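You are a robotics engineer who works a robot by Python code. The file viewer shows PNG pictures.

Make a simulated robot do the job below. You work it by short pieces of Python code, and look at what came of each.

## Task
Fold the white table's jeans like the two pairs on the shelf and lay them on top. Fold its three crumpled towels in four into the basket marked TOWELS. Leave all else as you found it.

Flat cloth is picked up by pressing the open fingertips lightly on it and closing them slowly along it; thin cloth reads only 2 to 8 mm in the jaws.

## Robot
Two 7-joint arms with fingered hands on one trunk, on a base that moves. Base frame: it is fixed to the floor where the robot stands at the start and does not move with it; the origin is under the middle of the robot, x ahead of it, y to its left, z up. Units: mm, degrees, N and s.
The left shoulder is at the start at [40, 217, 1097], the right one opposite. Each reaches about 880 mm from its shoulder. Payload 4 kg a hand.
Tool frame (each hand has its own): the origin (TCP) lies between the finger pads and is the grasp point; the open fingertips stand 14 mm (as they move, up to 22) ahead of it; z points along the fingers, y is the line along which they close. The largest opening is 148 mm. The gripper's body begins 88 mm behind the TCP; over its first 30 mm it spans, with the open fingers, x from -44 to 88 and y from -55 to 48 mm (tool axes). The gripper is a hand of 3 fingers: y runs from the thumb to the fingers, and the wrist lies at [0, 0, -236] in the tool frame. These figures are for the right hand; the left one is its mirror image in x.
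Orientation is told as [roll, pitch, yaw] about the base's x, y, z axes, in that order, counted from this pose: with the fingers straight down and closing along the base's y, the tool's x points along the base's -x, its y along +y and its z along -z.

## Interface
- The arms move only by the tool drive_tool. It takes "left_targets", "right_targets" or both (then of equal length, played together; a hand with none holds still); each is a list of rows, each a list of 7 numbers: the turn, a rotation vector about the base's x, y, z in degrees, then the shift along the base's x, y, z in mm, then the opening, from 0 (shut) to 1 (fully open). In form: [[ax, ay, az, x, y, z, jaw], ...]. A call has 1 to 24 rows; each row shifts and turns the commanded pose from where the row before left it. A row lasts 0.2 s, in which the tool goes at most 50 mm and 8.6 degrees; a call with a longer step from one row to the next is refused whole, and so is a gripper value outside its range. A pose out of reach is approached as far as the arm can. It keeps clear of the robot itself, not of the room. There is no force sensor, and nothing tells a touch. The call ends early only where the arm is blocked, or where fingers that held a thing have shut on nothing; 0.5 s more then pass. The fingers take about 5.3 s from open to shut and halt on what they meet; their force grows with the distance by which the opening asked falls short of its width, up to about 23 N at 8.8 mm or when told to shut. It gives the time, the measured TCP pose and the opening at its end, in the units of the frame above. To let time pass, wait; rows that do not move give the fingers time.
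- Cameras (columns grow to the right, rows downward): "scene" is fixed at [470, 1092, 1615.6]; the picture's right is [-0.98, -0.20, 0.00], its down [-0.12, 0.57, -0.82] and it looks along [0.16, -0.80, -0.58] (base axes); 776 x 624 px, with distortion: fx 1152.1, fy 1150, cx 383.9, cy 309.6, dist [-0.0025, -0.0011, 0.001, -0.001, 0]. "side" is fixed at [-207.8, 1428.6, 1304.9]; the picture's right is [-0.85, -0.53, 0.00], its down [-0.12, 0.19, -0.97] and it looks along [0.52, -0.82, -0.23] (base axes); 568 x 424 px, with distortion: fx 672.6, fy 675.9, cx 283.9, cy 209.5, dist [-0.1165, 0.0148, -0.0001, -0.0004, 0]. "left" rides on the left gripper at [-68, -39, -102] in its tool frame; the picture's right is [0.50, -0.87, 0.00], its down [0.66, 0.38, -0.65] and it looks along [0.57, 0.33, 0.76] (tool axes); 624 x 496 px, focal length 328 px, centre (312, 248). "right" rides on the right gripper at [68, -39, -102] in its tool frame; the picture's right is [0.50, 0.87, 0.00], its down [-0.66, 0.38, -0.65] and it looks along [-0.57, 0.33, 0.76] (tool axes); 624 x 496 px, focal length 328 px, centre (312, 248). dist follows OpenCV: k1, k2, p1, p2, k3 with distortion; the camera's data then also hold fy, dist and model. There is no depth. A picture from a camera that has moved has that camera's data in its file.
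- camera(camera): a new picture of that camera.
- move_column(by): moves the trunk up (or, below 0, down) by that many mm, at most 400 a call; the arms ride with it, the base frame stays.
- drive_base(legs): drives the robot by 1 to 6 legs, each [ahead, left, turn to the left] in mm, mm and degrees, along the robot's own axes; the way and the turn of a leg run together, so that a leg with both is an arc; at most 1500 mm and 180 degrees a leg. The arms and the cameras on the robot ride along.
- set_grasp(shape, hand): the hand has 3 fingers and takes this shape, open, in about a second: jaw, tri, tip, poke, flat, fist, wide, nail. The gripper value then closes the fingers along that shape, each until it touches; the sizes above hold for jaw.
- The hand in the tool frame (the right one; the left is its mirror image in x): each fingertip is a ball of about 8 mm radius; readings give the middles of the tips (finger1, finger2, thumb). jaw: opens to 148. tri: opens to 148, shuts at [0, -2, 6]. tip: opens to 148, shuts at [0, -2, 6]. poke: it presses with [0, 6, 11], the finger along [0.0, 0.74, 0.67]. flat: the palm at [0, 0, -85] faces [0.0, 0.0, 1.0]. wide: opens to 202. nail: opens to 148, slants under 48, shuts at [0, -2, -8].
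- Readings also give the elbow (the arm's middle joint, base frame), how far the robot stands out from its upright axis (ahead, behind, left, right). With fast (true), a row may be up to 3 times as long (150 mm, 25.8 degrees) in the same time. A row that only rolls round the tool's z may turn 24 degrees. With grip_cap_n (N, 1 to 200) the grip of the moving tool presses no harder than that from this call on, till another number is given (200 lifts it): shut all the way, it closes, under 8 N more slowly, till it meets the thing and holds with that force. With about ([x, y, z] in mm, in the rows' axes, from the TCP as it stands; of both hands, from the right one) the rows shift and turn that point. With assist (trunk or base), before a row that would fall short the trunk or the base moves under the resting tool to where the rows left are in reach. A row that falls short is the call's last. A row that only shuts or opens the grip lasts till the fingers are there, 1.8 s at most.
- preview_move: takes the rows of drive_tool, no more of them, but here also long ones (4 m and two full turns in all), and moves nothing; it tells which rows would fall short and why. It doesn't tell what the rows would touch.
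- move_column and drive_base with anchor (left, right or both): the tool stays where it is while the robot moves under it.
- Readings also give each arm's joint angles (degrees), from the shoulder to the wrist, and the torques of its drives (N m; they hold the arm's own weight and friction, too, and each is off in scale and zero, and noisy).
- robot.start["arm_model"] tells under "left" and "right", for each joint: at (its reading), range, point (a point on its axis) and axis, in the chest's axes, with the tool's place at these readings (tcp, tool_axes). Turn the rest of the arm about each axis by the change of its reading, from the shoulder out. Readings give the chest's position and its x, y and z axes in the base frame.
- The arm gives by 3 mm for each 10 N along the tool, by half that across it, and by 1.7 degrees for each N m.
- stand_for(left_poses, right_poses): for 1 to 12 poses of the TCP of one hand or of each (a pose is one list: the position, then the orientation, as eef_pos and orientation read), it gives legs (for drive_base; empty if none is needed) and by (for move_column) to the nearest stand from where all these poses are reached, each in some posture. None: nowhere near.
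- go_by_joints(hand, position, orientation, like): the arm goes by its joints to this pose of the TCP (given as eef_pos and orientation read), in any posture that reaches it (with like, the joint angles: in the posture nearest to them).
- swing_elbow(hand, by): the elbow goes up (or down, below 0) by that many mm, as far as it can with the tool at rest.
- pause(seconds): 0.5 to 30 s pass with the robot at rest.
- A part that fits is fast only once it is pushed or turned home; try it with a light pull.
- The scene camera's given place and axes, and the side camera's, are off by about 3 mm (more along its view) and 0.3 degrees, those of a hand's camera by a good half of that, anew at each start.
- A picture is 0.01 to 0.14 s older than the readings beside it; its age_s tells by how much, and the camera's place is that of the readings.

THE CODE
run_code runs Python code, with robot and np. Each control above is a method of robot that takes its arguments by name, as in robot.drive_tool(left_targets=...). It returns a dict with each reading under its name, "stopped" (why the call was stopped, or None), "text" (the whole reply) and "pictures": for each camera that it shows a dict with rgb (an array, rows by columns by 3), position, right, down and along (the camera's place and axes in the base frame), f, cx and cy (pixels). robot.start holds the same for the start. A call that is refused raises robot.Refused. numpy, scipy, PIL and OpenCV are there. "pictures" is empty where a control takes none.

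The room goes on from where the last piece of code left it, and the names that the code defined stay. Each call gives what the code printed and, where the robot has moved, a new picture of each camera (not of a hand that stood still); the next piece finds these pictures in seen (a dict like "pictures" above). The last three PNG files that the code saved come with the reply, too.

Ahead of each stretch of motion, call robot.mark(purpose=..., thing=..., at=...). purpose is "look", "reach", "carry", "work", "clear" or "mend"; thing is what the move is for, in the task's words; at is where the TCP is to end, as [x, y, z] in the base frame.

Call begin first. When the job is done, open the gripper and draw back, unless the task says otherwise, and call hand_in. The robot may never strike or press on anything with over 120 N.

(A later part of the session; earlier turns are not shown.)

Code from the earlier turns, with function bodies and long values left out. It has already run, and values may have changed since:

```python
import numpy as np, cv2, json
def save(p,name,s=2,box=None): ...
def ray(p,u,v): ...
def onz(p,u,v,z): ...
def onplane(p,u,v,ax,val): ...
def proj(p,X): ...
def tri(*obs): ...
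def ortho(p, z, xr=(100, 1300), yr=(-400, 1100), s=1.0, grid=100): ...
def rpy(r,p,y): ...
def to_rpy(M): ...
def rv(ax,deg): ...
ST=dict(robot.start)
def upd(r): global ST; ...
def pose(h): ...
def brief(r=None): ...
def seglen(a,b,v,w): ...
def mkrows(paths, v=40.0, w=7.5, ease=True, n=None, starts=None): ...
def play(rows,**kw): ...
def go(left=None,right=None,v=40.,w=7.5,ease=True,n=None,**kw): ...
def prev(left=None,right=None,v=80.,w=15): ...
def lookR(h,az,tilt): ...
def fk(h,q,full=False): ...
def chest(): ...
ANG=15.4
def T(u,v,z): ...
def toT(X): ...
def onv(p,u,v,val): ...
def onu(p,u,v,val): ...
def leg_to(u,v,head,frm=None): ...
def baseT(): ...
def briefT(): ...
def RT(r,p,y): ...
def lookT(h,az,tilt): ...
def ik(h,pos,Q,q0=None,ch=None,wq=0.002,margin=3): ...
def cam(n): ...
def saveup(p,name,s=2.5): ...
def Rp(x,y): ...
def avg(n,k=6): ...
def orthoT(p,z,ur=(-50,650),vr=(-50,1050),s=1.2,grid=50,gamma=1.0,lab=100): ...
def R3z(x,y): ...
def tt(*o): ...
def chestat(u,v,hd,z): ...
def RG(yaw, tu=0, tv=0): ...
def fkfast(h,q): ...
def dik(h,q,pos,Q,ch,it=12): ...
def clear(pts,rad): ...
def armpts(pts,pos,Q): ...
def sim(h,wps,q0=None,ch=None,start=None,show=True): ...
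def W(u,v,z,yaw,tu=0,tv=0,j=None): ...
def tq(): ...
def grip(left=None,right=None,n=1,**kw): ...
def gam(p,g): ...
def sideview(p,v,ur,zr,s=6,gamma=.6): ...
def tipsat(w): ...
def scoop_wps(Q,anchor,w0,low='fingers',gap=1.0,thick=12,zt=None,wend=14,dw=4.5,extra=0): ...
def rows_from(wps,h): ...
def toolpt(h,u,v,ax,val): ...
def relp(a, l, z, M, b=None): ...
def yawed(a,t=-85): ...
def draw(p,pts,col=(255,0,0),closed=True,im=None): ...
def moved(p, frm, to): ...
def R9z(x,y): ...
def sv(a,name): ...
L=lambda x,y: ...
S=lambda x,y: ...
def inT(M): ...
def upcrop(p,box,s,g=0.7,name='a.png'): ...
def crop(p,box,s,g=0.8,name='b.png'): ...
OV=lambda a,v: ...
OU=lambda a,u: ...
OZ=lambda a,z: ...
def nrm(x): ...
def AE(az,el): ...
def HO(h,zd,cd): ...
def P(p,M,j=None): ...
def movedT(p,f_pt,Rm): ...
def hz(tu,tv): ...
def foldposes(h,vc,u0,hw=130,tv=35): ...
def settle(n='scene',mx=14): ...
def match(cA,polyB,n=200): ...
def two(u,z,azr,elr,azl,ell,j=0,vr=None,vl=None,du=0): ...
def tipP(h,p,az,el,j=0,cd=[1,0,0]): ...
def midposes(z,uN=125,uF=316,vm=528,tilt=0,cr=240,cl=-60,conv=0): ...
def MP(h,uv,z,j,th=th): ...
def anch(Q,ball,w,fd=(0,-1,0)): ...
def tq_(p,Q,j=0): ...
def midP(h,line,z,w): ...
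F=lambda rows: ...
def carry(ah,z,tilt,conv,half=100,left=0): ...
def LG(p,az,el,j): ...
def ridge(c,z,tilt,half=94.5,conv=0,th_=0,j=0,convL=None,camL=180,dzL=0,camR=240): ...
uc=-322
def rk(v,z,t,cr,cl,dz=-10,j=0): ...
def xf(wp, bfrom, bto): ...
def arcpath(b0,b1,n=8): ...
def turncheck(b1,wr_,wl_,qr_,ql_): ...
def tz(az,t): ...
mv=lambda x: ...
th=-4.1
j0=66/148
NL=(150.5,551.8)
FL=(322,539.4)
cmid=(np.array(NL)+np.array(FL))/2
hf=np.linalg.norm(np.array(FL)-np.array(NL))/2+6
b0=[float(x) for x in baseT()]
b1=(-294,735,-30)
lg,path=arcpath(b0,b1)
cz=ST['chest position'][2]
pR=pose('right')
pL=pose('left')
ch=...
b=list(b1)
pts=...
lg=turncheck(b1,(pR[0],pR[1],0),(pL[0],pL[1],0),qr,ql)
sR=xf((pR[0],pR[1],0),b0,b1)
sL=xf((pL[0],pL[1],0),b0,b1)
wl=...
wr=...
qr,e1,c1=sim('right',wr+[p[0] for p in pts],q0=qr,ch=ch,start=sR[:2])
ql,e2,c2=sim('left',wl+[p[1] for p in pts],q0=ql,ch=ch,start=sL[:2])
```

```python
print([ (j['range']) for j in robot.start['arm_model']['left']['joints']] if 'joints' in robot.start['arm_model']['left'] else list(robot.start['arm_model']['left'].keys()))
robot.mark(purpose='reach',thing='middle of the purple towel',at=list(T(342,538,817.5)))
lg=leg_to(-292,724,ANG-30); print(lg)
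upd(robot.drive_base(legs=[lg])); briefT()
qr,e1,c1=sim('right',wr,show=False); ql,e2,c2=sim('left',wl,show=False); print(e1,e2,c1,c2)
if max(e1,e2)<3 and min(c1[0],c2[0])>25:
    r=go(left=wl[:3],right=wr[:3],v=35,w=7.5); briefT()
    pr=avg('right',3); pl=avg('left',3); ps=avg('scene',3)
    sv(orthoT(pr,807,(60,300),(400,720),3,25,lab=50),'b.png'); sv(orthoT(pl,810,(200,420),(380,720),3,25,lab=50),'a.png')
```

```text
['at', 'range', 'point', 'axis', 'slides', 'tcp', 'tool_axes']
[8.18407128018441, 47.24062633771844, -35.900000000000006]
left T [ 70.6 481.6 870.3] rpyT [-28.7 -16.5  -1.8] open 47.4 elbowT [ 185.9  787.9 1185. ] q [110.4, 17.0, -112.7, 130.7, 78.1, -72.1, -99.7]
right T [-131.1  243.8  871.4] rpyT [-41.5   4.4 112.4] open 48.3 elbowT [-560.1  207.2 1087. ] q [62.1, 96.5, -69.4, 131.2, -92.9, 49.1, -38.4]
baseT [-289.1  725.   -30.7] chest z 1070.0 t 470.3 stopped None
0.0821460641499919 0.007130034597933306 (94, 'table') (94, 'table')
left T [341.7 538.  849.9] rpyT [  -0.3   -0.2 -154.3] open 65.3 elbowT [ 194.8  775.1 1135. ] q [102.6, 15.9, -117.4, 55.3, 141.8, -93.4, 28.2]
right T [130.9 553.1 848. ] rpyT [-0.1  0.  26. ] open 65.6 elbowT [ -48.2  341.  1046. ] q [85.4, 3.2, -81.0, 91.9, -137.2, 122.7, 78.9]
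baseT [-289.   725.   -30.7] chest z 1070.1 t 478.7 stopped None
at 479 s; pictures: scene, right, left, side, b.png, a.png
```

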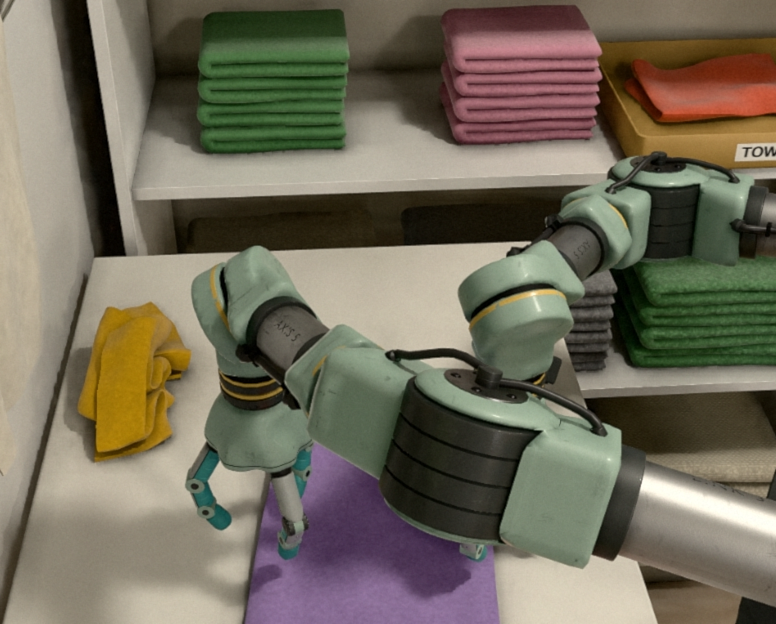

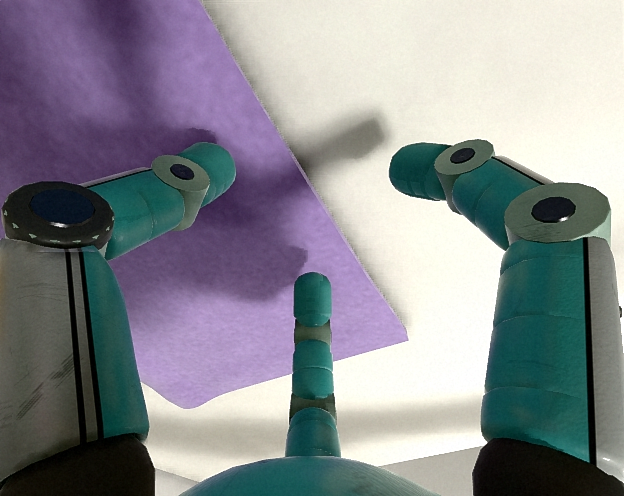

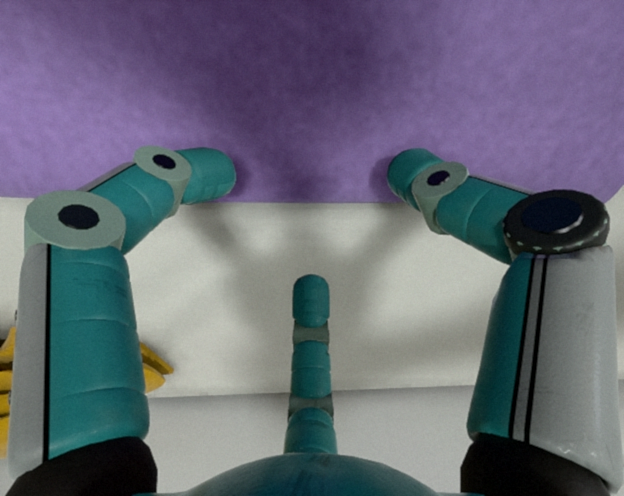

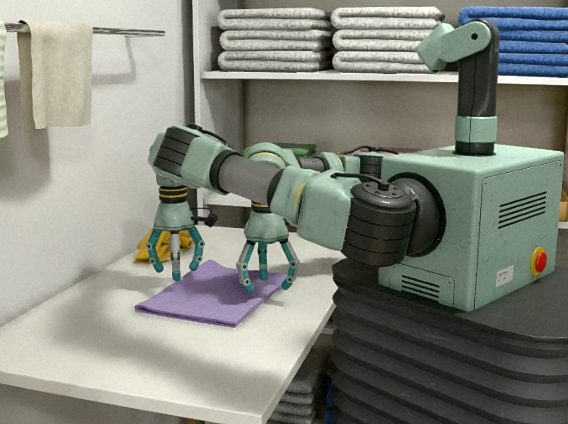

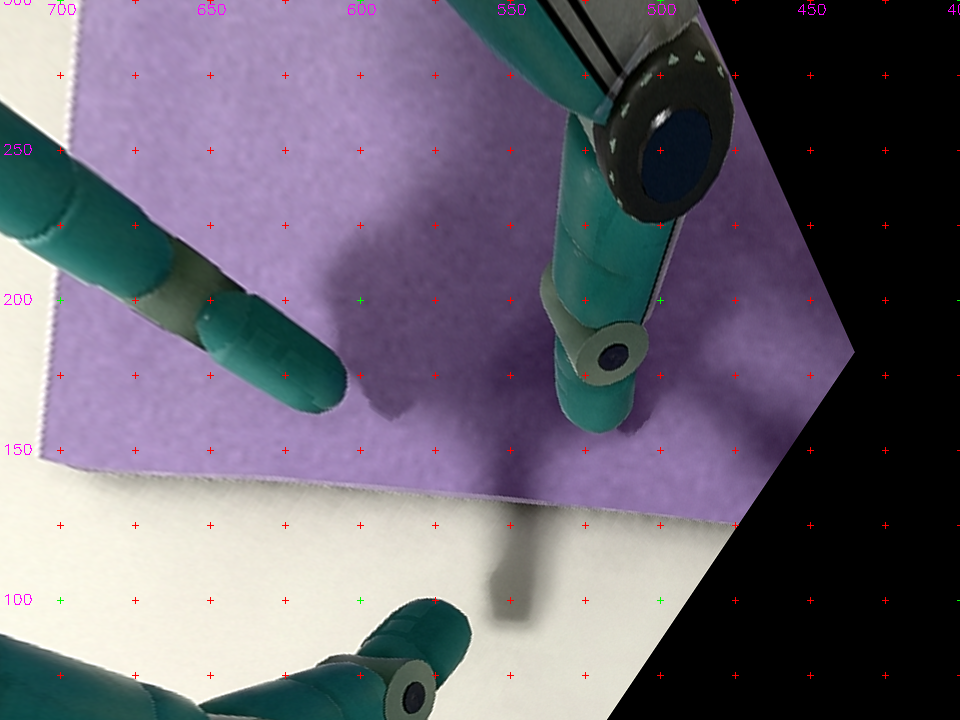

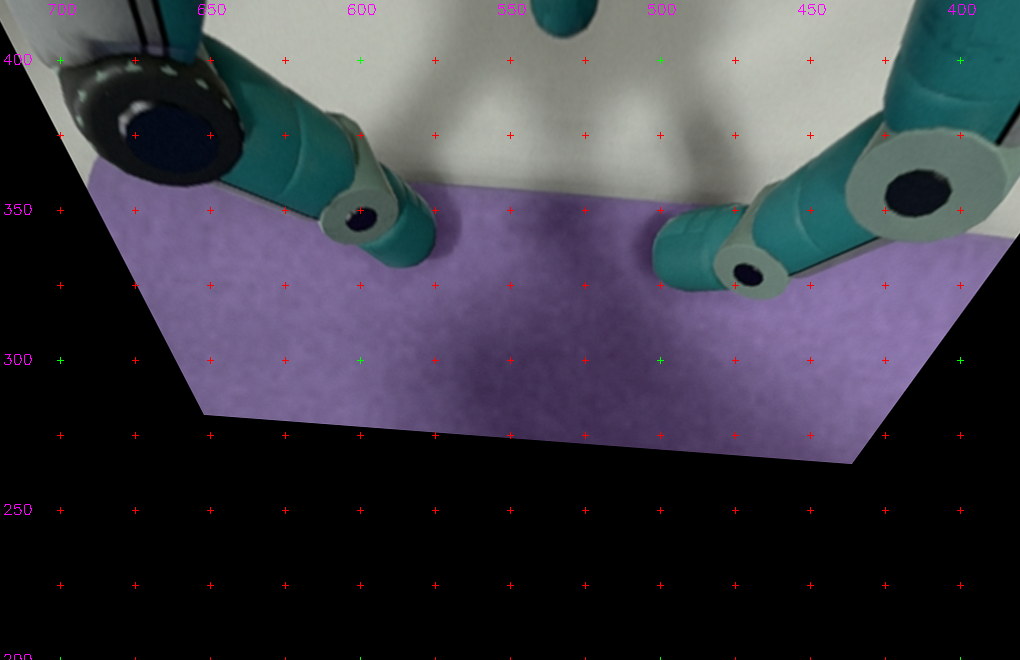

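```python
NL=(153,551.6); FL=(323,539.3)
r=go(left=[midP('left',FL,817.5,66)],right=[midP('right',NL,817.5,66)],v=10,w=5)
ws=np.linspace(61,16,10)
rl=rows_from([midP('left',FL,817.5,w) for w in ws],'left'); rr=rows_from([midP('right',NL,817.5,w) for w in ws],'right')
robot.mark(purpose='work',thing='middle of the purple towel',at=list(T(331,539,817.5)))
upd(robot.drive_tool(left_targets=F(rl),right_targets=F(rr)))
grip(left=0.0,right=0.0,n=1); briefT(); print(ST['left_fingertips'],ST['right_fingertips'])
pr=avg('right',3); A=crop(pr,(150,80,480,340),3.5,0.7,'a.png')
pl=avg('left',3); B=crop(pl,(150,80,480,340),3.5,0.7,'b.png')
pd=avg('side',3); C=crop(pd,(125,225,325,340),6,0.9,'c.png')
```

```text
left T [331.7 538.  817.9] rpyT [   0.2    0.5 -154.3] open 24.0 elbowT [ 198.6  781.3 1121. ] q [100.3, 17.0, -117.5, 60.0, 136.6, -88.1, 30.0]
right T [144.6 551.  817.3] rpyT [ 0.1  0.1 25.7] open 24.0 elbowT [ -46.3  347.8 1028. ] q [82.6, 2.1, -82.7, 87.4, -138.3, 119.2, 77.6]
baseT [-289.   725.   -30.7] chest z 1070.2 t 483.0 stopped None
[[-11.4, 5.6, 2.1], [8.3, 4.4, 0.7], [-0.2, -12.9, 3.0]] [[5.3, 0.3, 0.9], [-5.8, 2.0, 2.1], [-0.2, -19.0, 2.3]]
at 483 s; pictures: scene, right, left, side, a.png, b.png, c.png
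```

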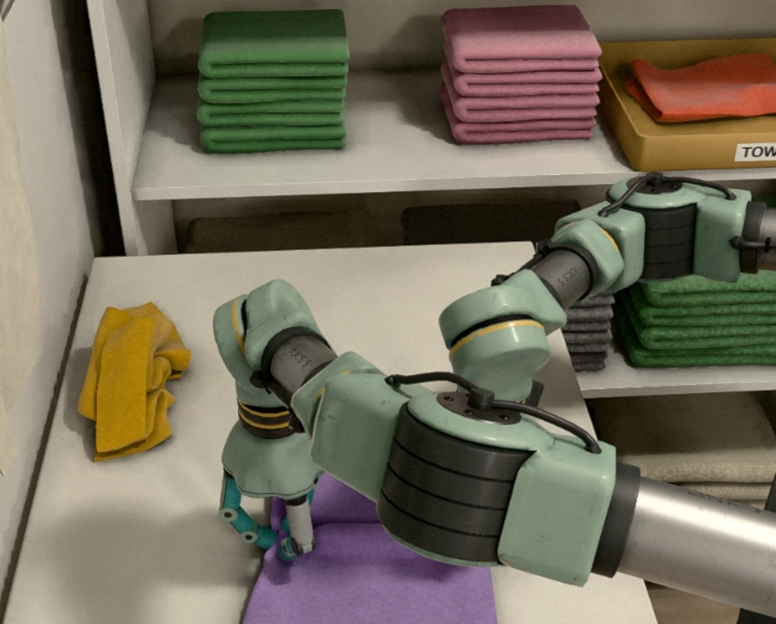

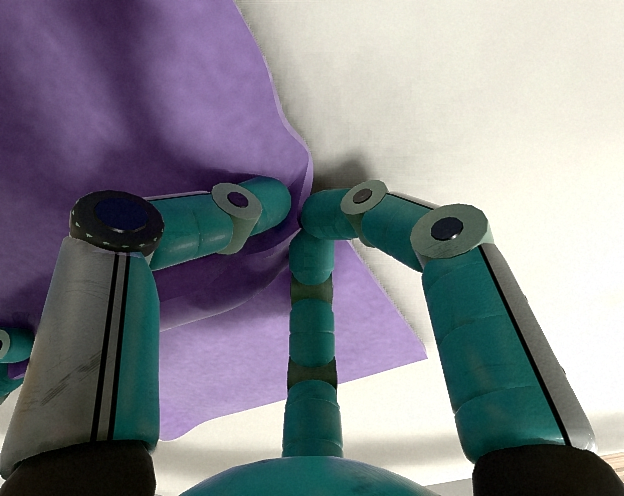

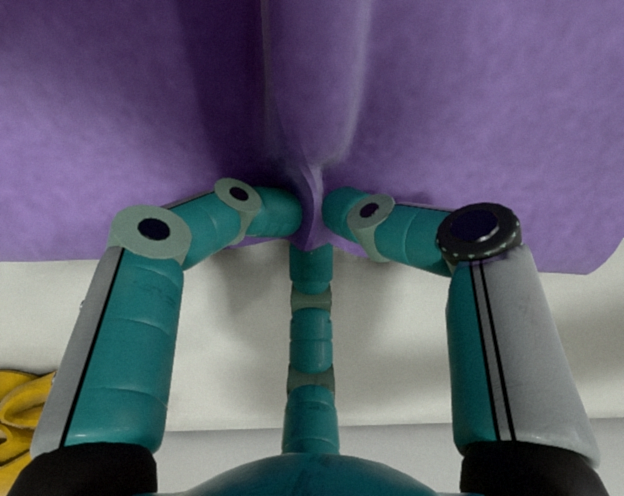

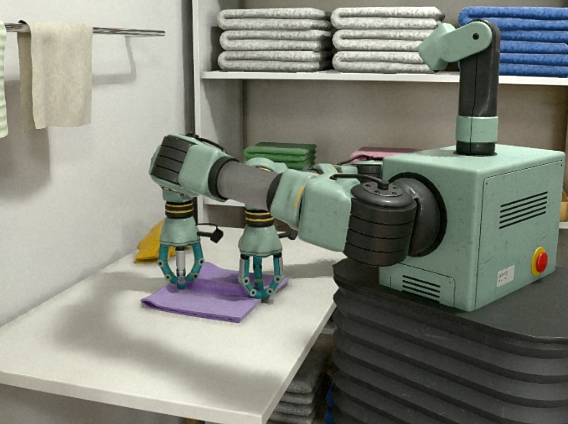

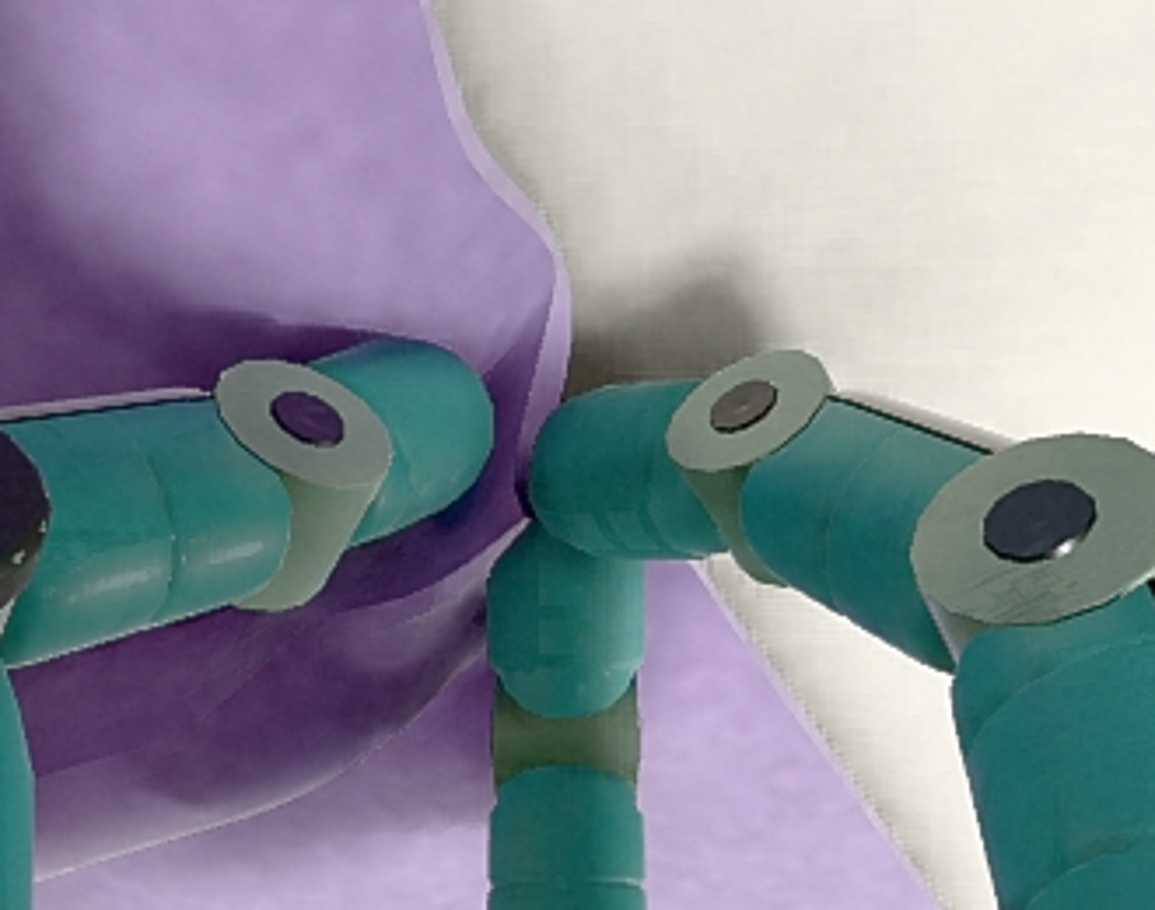

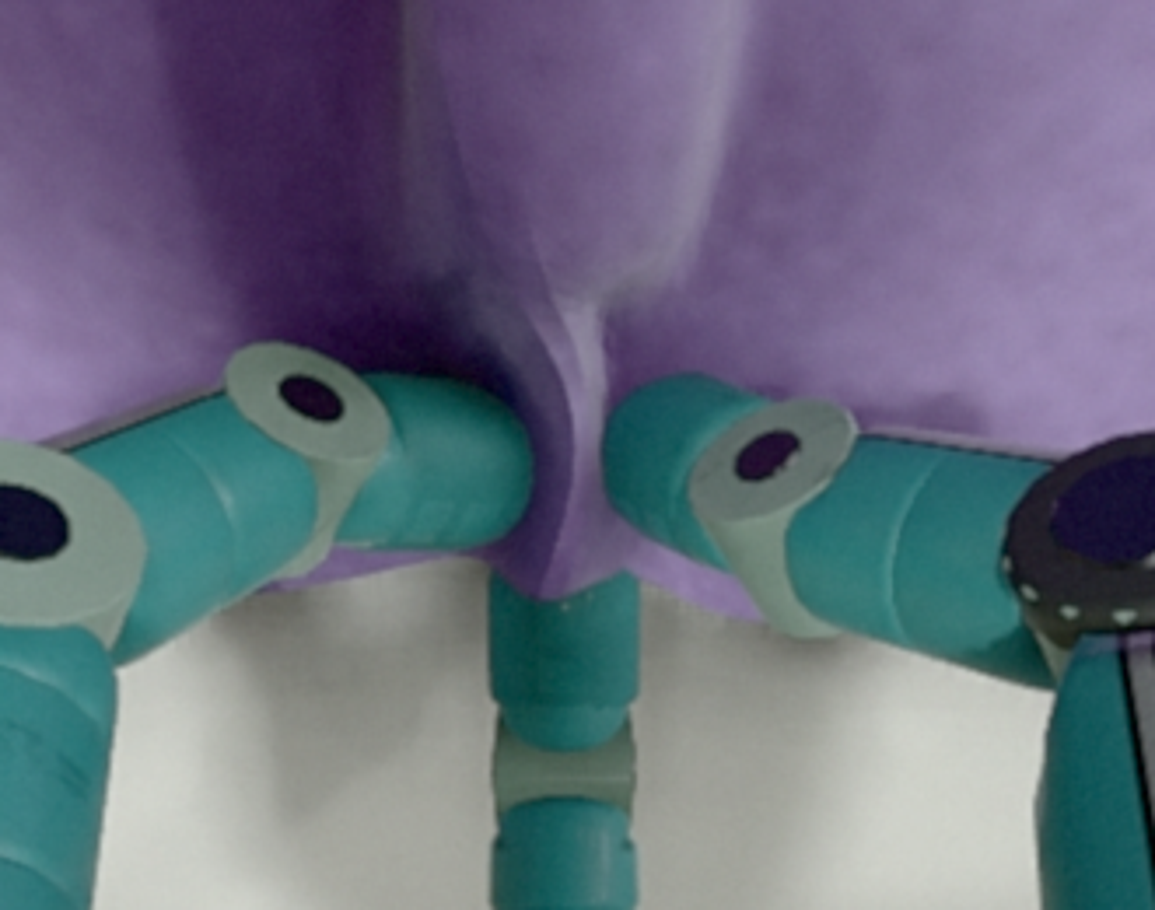

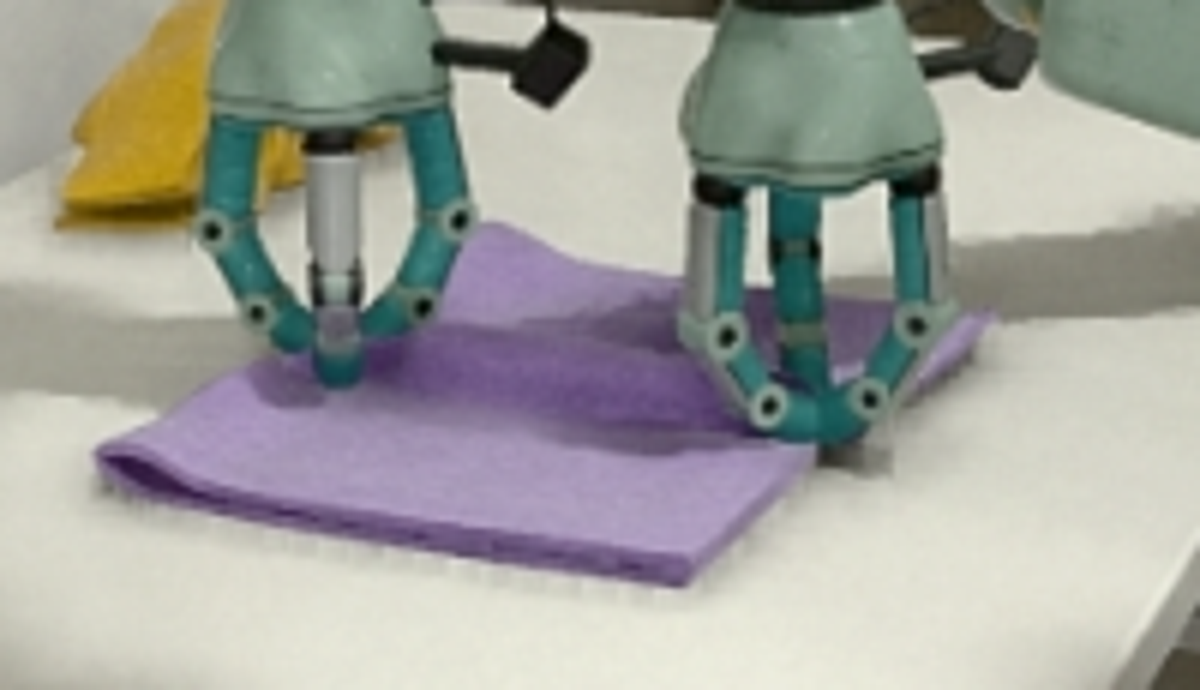

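```python
cmid=np.array([238.2,544.5]); hf=93.5
pts=[ridge(cmid,850,0,half=hf,th_=th),ridge(cmid+[-6,0],930,3,half=hf-1.5,th_=th,conv=3),ridge(cmid+[-20,0],1000,10,half=hf-2.5,th_=th,conv=6)]
wr=[p[0] for p in pts]; wl=[p[1] for p in pts]
qr,e1,c1=sim('right',wr); ql,e2,c2=sim('left',wl)
if max(e1,e2)<3:
    robot.mark(purpose='work',thing='purple towel',at=list(T(309,538,1000)))
    r=go(left=wl,right=wr,v=16,w=6); briefT(); print(ST['left_fingertips'],ST['right_fingertips'])
    pd=avg('side',3); C=crop(pd,(135,160,325,340),5,0.9,'c.png')
    pr=avg('right',3); A=crop(pr,(0,0,624,400),2,0.7,'a.png')
    pl=avg('left',3); B=crop(pl,(150,0,480,340),3,0.7,'b.png')
```

```text
right [145. 551. 850.] q [  86.    2.  -82.   86. -136.  121.   76.] err 0.0 elb [ -44.  348. 1049.] (111, 'table')
   right [140. 551. 930.] q [  96.    1.  -80.   88. -134.  127.   75.] err 0.0 elb [ -44.  351. 1112.] (153, 'table')
   right [ 127.  551. 1000.] q [ 107.   -0.  -81.   89. -132.  133.   73.] err 0.0 elb [ -51.  368. 1180.] (229, 'table')
   left [331. 538. 850.] q [ 102.   16. -117.   57.  141.  -93.   30.] err 0.0 elb [ 195.  777. 1134.] (126, 'table')
   left [324. 538. 930.] q [ 109.   17. -115.   55.  151. -102.   31.] err 0.0 elb [ 189.  786. 1174.] (153, 'table')
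   left [ 309.  538. 1000.] q [ 114.   20. -111.   56.  159. -106.   31.] err 0.0 elb [ 184.  810. 1204.] (203, 'wall')
left T [308.6 539.  996.4] rpyT [   5.5  -10.3 -155.2] open 19.2 elbowT [ 193.2  818.1 1186. ] q [109.9, 22.1, -100.2, 58.0, 153.5, -112.0, 38.6]
right T [127.8 552.2 996.1] rpyT [-11.3   0.3  26.5] open 19.5 elbowT [ -51.2  367.8 1179. ] q [106.3, -0.3, -80.7, 89.9, -132.6, 133.7, 74.2]
baseT [-289.   725.   -30.7] chest z 1070.5 t 486.6 stopped None
[[-10.9, 5.9, 3.1], [7.0, 3.5, 0.6], [-0.1, -13.0, 4.7]] [[5.1, -0.2, 1.5], [-5.5, 1.2, 2.5], [0.5, -18.0, 3.7]]
at 488 s; pictures: scene, right, left, side, c.png, a.png, b.png
```

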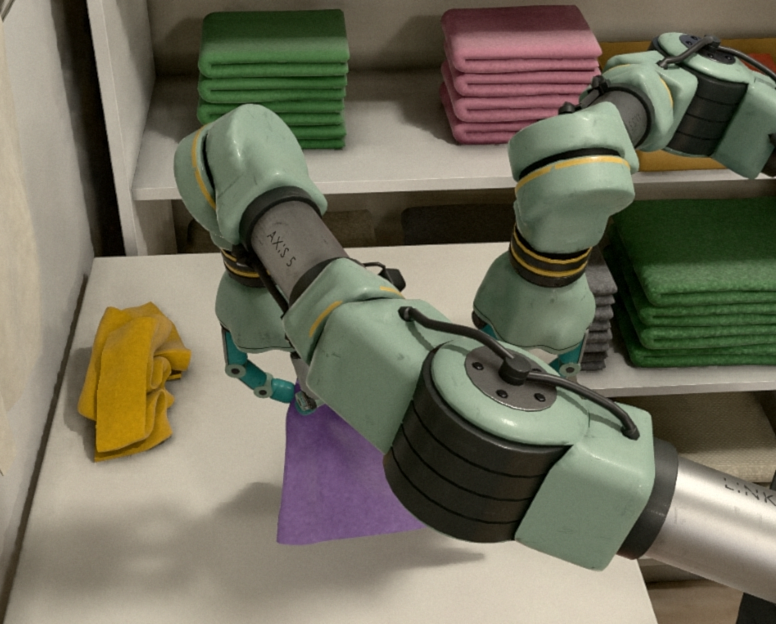

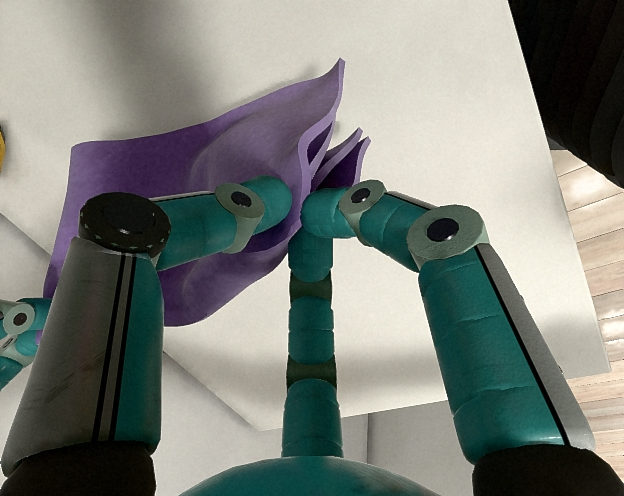

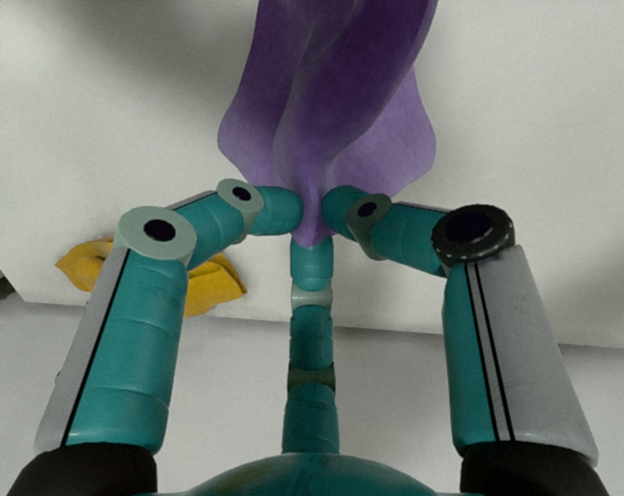

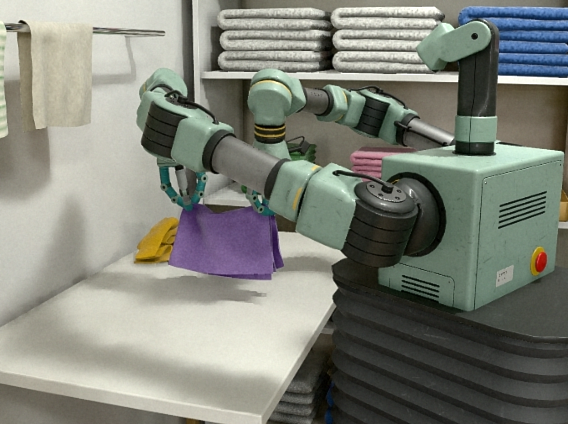

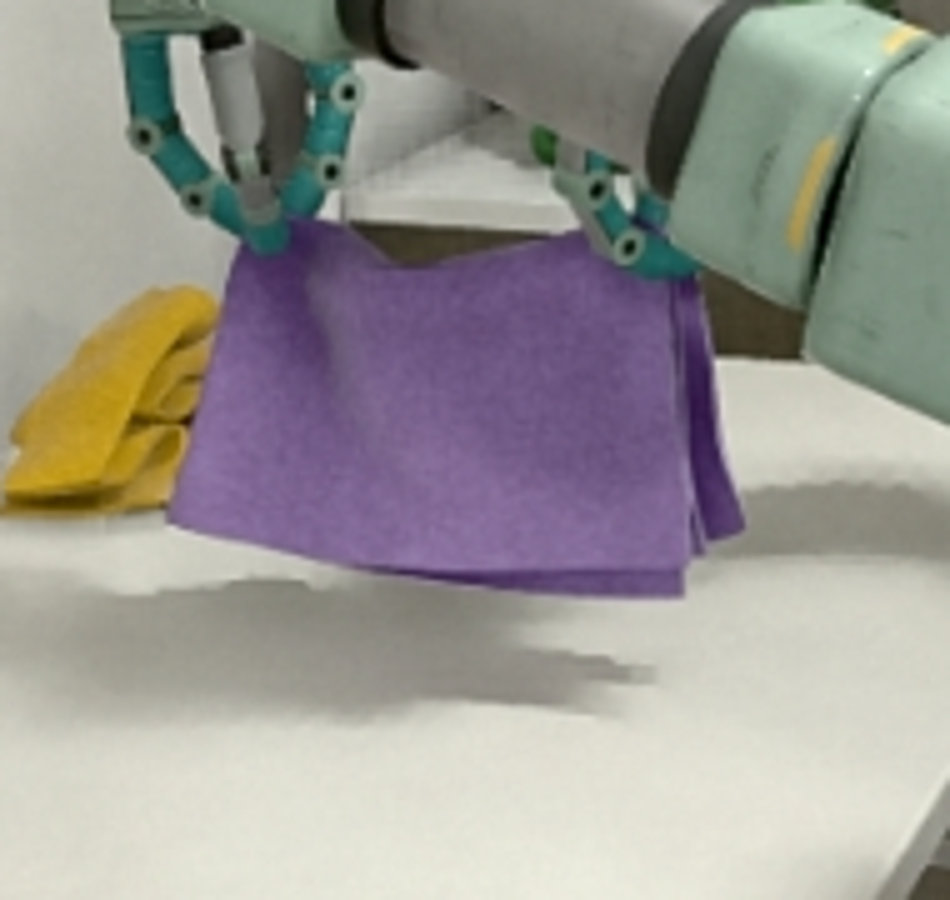

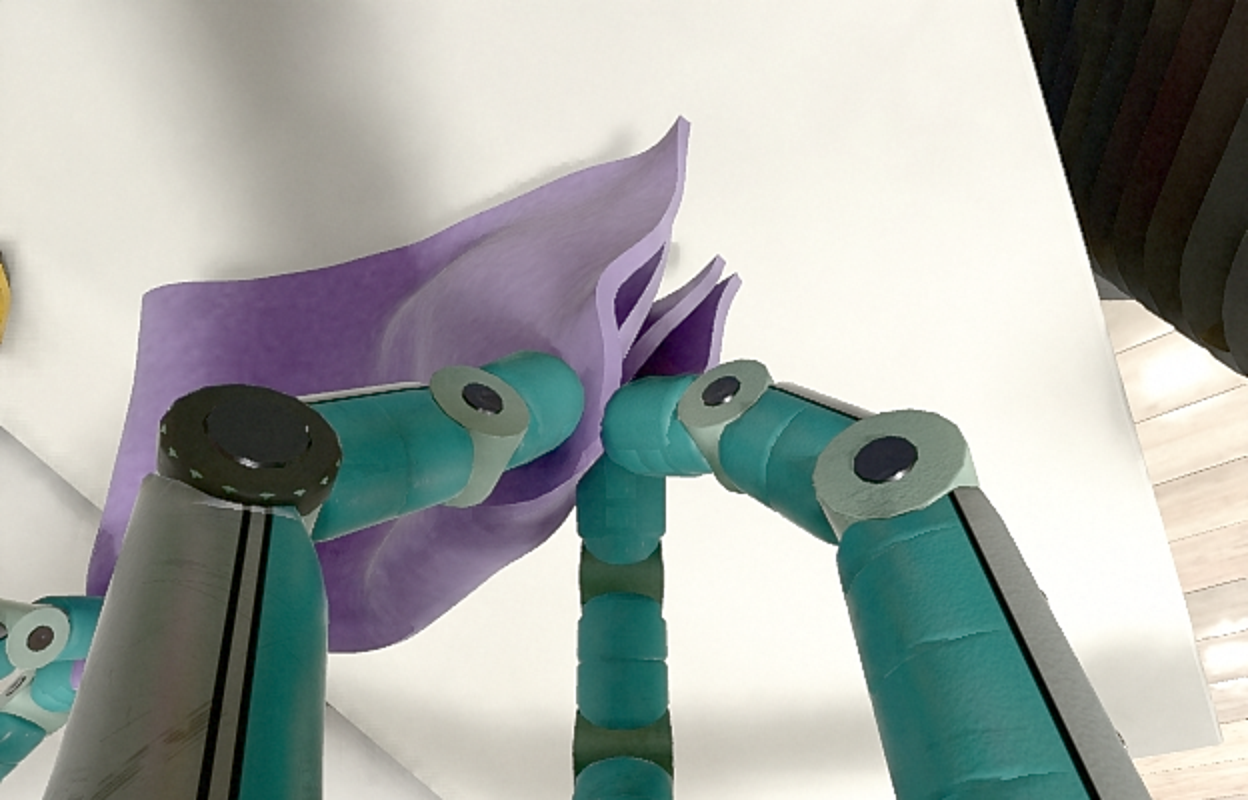

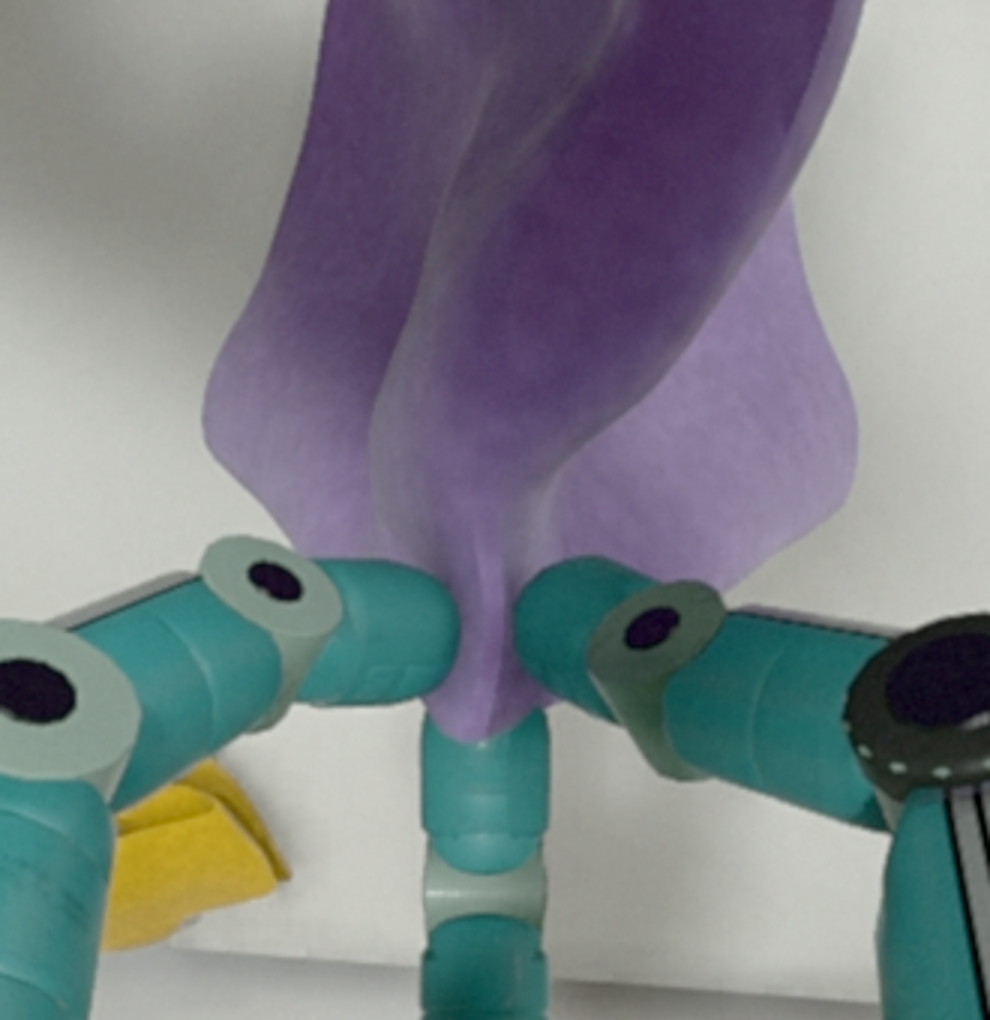

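```python
ps=avg('scene',3)
print('far bottom',tt((ps,277.5,541.5),C(168,522)))
print('near bottom',tt(A(738,278),C(683,596)),tt(A(686,120),C(744,528)))
b=[float(x) for x in baseT()]; hd=b[2]
H=91
pts=[ridge((170,520),1050,25,half=H,conv=9,th_=28),carry(480,1100,42,11,half=H)]
wr=[p[0] for p in pts]; wl=[p[1] for p in pts]
qr,e1,c1=sim('right',wr); ql,e2,c2=sim('left',wl)
def rk(v,z,t,cr,cl,dz=0,j=0,half=None): return ridge((uc,v),z,t,half=half or H,conv=cr,convL=cl,camL=180,dzL=dz,j=j)
for bs,uc in [((-303,555,-91,1070),-312)]:
    ch=chestat(*bs)
    tp=[rk(75,1100,42,11,11),rk(-70,1100,58,8,7),rk(-160,1082,68,5,4),rk(-312,1050,75,2,2),rk(-318,1022,72,2,2),rk(-292,1010,70,2,2),rk(-251,975,64,2,2),rk(-228,938,58,2,2),rk(-220,917,55,2,2)]
    sim('right',[p[0] for p in tp],q0=qr,ch=ch); sim('left',[p[1] for p in tp],q0=ql,ch=ch)
print(robot.start['arm_model']['left']['range'])
```

```text
far bottom (array([330.6, 596. , 877.5]), [1.1, 1.1])
near bottom (array([115.6, 565.7, 856.2]), [1.2, 1.2]) (array([105.5, 511.3, 869.1]), [1.8, 1.8])
   right [  90.  477. 1050.] q [ 116.   14.  -83.  110. -132.  126.   50.] err 0.0 elb [-119.  301. 1232.] (276, 'up1')
   right [  77.  402. 1100.] q [ 116.   36.  -78.  125. -133.  107.   22.] err 0.0 elb [-225.  211. 1213.] (187, 'up1')
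   left [ 250.  563. 1050.] q [ 121.   40. -102.   95.  137.  -82.   75.] err 0.0 elb [ 185.  939. 1220.] (224, 'wall')
   left [ 170.  558. 1100.] q [ 141.   35. -111.  125.  108.  -73.  139.] err 0.2 elb [ 125.  945. 1312.] (244, 'table')
   right [-403.   75. 1100.] q [ 115.   36.  -78.  124. -132.  106.   21.] err 0.2 elb [-720.  248. 1209.] (158, 'up1')
   right [-403.  -70. 1100.] q [ 107.   32.  -85.  108. -152.   91.   18.] err 0.0 elb [-695.  217. 1172.] (56, 'up1')
   right [-403. -160. 1082.] q [ 103.   27.  -92.   94. -163.   76.   26.] err 0.0 elb [-666.  196. 1149.] (42, 'up1')
   right [-403. -312. 1050.] q [  94.    8.  -91.   44. -159.   43.   24.] err 0.1 elb [-548.  159. 1097.] (26, 'panel')
   right [-403. -318. 1022.] q [  92.    5.  -91.   38. -153.   41.   20.] err 0.1 elb [-533.  157. 1086.] (27, 'panel')
   right [-403. -292. 1010.] q [  93.   11.  -93.   52. -159.   49.   24.] err 0.0 elb [-568.  160. 1089.] (25, 'panel')
   right [-403. -251.  975.] q [  93.   16.  -96.   66. -159.   59.   26.] err 0.0 elb [-600.  166. 1090.] (29, 'panel')
   right [-403. -228.  938.] q [  93.   18.  -97.   70. -155.   62.   24.] err 0.0 elb [-609.  168. 1084.] (36, 'panel')
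   right [-403. -220.  917.] q [  92.   18.  -98.   71. -153.   63.   23.] err 0.0 elb [-610.  168. 1078.] (38, 'panel')
   left [-221.   75. 1100.] q [ 142.   34. -112.  125.  108.  -73.  140.] err 0.1 elb [  89.  307. 1315.] (158, 'up1')
   left [-221.  -70. 1100.] q [ 128.   29. -114.  109.   80.  -71.  140.] err 0.0 elb [  58.  244. 1269.] (56, 'up1')
   left [-221. -160. 1082.] q [ 118.   24. -114.   95.   61.  -67.  142.] err 0.0 elb [  29.  203. 1222.] (42, 'up1')
   left [-221. -312. 1050.] q [ 102.    8. -115.   47.   50.  -39.  123.] err 0.1 elb [ -73.  156. 1138.] (34, 'up1')
   left [-221. -318. 1022.] q [ 100.    6. -116.   42.   56.  -36.  117.] err 0.1 elb [ -85.  153. 1123.] (67, 'pink')
   left [-221. -292. 1010.] q [ 102.   10. -116.   55.   53.  -44.  125.] err 0.0 elb [ -56.  157. 1136.] (67, 'pink')
   left [-221. -251.  975.] q [ 103.   14. -117.   68.   57.  -51.  130.] err 0.0 elb [ -29.  161. 1143.] (65, 'pink')
   left [-221. -228.  938.] q [ 103.   15. -117.   72.   62.  -53.  130.] err 0.0 elb [ -22.  162. 1139.] (59, 'trayF')
   left [-221. -220.  917.] q [ 102.   15. -118.   72.   65.  -54.  129.] err 0.0 elb [ -23.  161. 1134.] (44, 'trayF')
[[-66.0, 170.0], [-23.0, 147.0], [-147.0, 147.0], [2.0, 144.0], [-164.0, 164.0], [-164.0, 164.0], [-172.0, 172.0]]
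at 488 s; pictures: none, as the robot has not moved
```

```python
b1=(-311,555,-91)
lg,path=arcpath(b,b1); print(lg,[np.round(p).tolist() for p in path])
uc=-305; ch=chestat(*b1,1070)
tp=[rk(75,1100,42,11,11),rk(-70,1100,58,8,7),rk(-160,1082,68,5,4),rk(-312,1050,75,2,2),rk(-318,1022,72,2,2),rk(-292,1010,70,2,2),rk(-251,975,64,2,2),rk(-228,938,58,2,2),rk(-220,917,55,2,2)]
print(sim('right',[p[0] for p in tp],q0=qr,ch=ch,show=False), sim('left',[p[1] for p in tp],q0=ql,ch=ch,show=False))
if max(e1,e2)<3:
    robot.mark(purpose='carry',thing='purple towel',at=list(T(-214,-220,917)))
    r=go(left=wl,right=wr,v=22,w=5.5); briefT(); print(ST['left_fingertips'],ST['right_fingertips'])
    lg=turncheck(b1,wr[-1],wl[-1],np.array(ST['right_joint angles']),np.array(ST['left_joint angles']))
```

```text
[144.26631485982796, -106.90664084156627, -60.3] [[-289.0, 725.0, -31.0], [-282.0, 704.0, -38.0], [-277.0, 682.0, -46.0], [-276.0, 659.0, -53.0], [-277.0, 637.0, -61.0], [-281.0, 615.0, -68.0], [-289.0, 594.0, -76.0], [-299.0, 574.0, -83.0], [-311.0, 555.0, -91.0]]
(array([  92.1,   15.6,  -98.4,   69.5, -153.2,   63.3,   24.4]), np.float64(0.12016005876661275), (30, 'panel')) (array([ 101.9,   17.5, -117.6,   73.3,   63.9,  -53. ,  127.7]), np.float64(0.11127986289381198), (34, 'up1'))
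left T [ 169.5  557.9 1100.1] rpyT [  34.7  -27.4 -103.4] open 18.2 elbowT [ 122.8  946.4 1313. ] q [141.8, 34.7, -110.6, 125.4, 108.2, -73.0, 140.1]
right T [  76.3  399.6 1100.4] rpyT [-41.8  12.6  89.2] open 18.6 elbowT [-228.4  210.2 1214. ] q [116.1, 36.6, -77.7, 125.6, -132.9, 107.3, 22.2]
baseT [-289.   725.   -30.7] chest z 1070.5 t 491.4 stopped None
[[-12.7, 5.8, 4.1], [6.6, 4.6, 1.3], [-0.2, -12.3, 3.2]] [[5.1, 0.4, 0.4], [-6.2, 0.0, 1.8], [0.5, -18.0, 3.7]]
[-289.  725.  -31.] [(188, 'up1'), (246, 'table')]
[-282.  704.  -38.] [(164, 'up1'), (233, 'table')]
[-277.  682.  -46.] [(147, 'up1'), (225, 'table')]
[-276.  659.  -53.] [(138, 'up1'), (220, 'table')]
[-277.  637.  -61.] [(138, 'panel'), (217, 'table')]
[-281.  615.  -68.] [(140, 'panel'), (216, 'table')]
[-289.  594.  -76.] [(157, 'panel'), (217, 'table')]
[-299.  574.  -83.] [(166, 'up1'), (192, 'up1')]
[-311.  555.  -91.] [(160, 'up1'), (156, 'up1')]
at 492 s; pictures: scene, right, left, side
```

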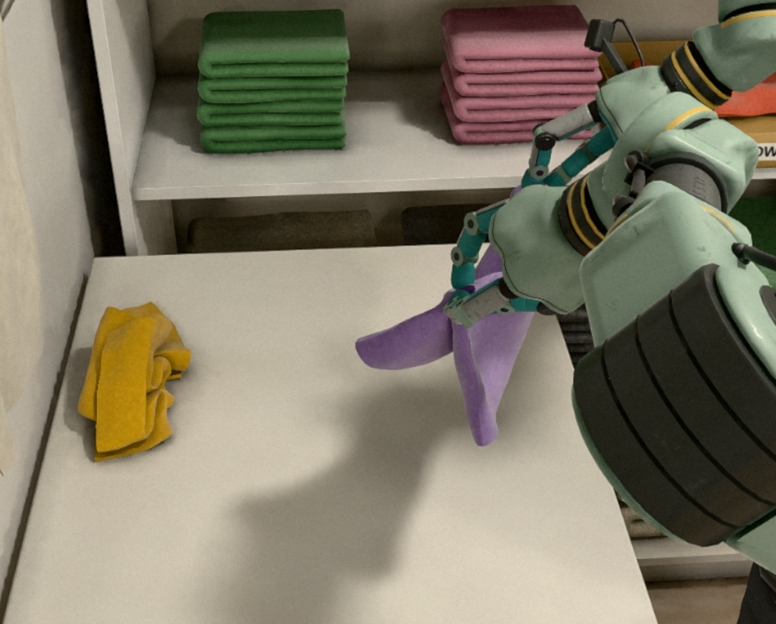

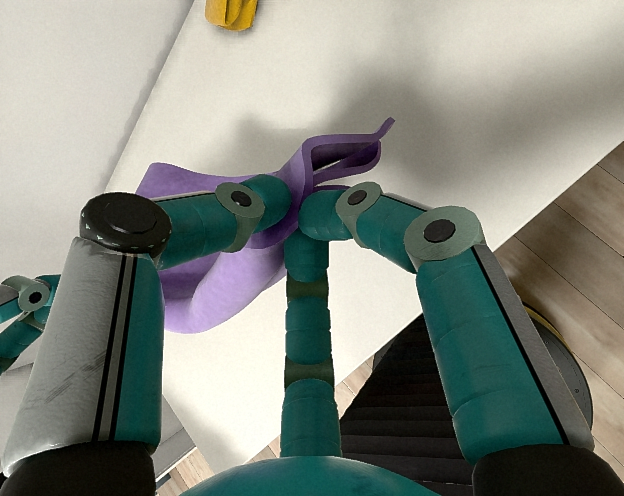

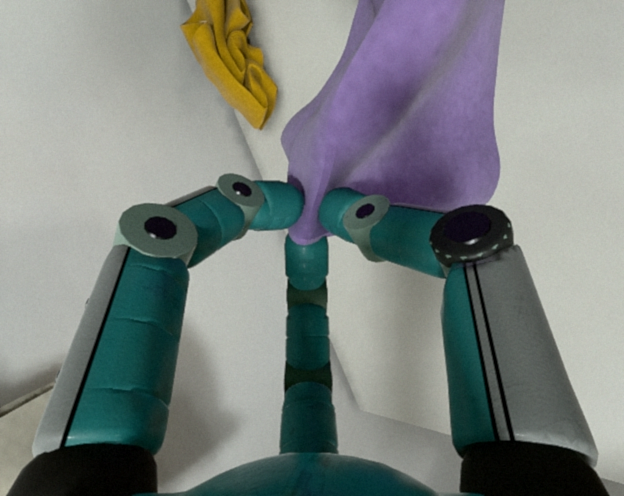

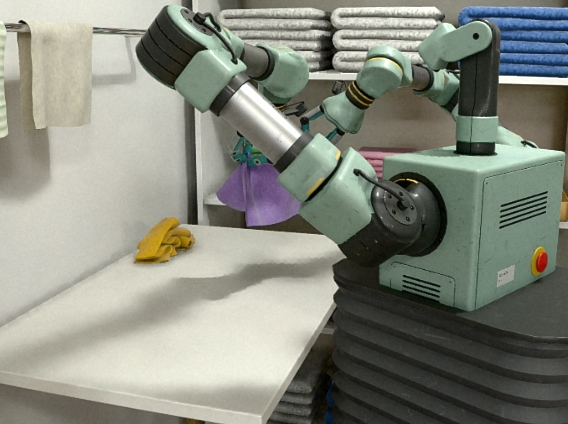

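```python
lg=leg_to(-313,555,ANG-91); print(lg)
upd(robot.drive_base(legs=[lg])); briefT(); print(ST['left_fingertips'],ST['right_fingertips'])
pr=avg('right',3); pl=avg('left',3)
sv(orthoT(pl,892,(-560,-100),(-420,0),2.2,50),'b.png'); sv(orthoT(pr,892,(-560,-100),(-420,0),2.2,50),'c.png')
```

```text
[143.24566357494277, -108.73662940598076, -60.3]
left T [-228.7   71.2 1100.6] rpyT [  34.7  -27.5 -163.4] open 17.9 elbowT [  83.9  304.7 1314. ] q [141.9, 34.7, -110.6, 125.4, 108.3, -73.0, 140.1]
right T [-412.5   72.8 1101.1] rpyT [-41.7  12.6  29.2] open 17.9 elbowT [-729.1  241.3 1214. ] q [116.1, 36.7, -77.7, 125.6, -132.8, 107.3, 22.2]
baseT [-315.7  555.1  -90.8] chest z 1070.5 t 495.0 stopped None
[[-10.5, 4.8, 3.7], [7.7, 4.3, 0.6], [-0.5, -12.8, 3.6]] [[5.1, -1.7, 2.2], [-3.9, 1.3, 3.3], [0.5, -18.0, 3.7]]
at 497 s; pictures: scene, right, left, side, b.png, c.png
```

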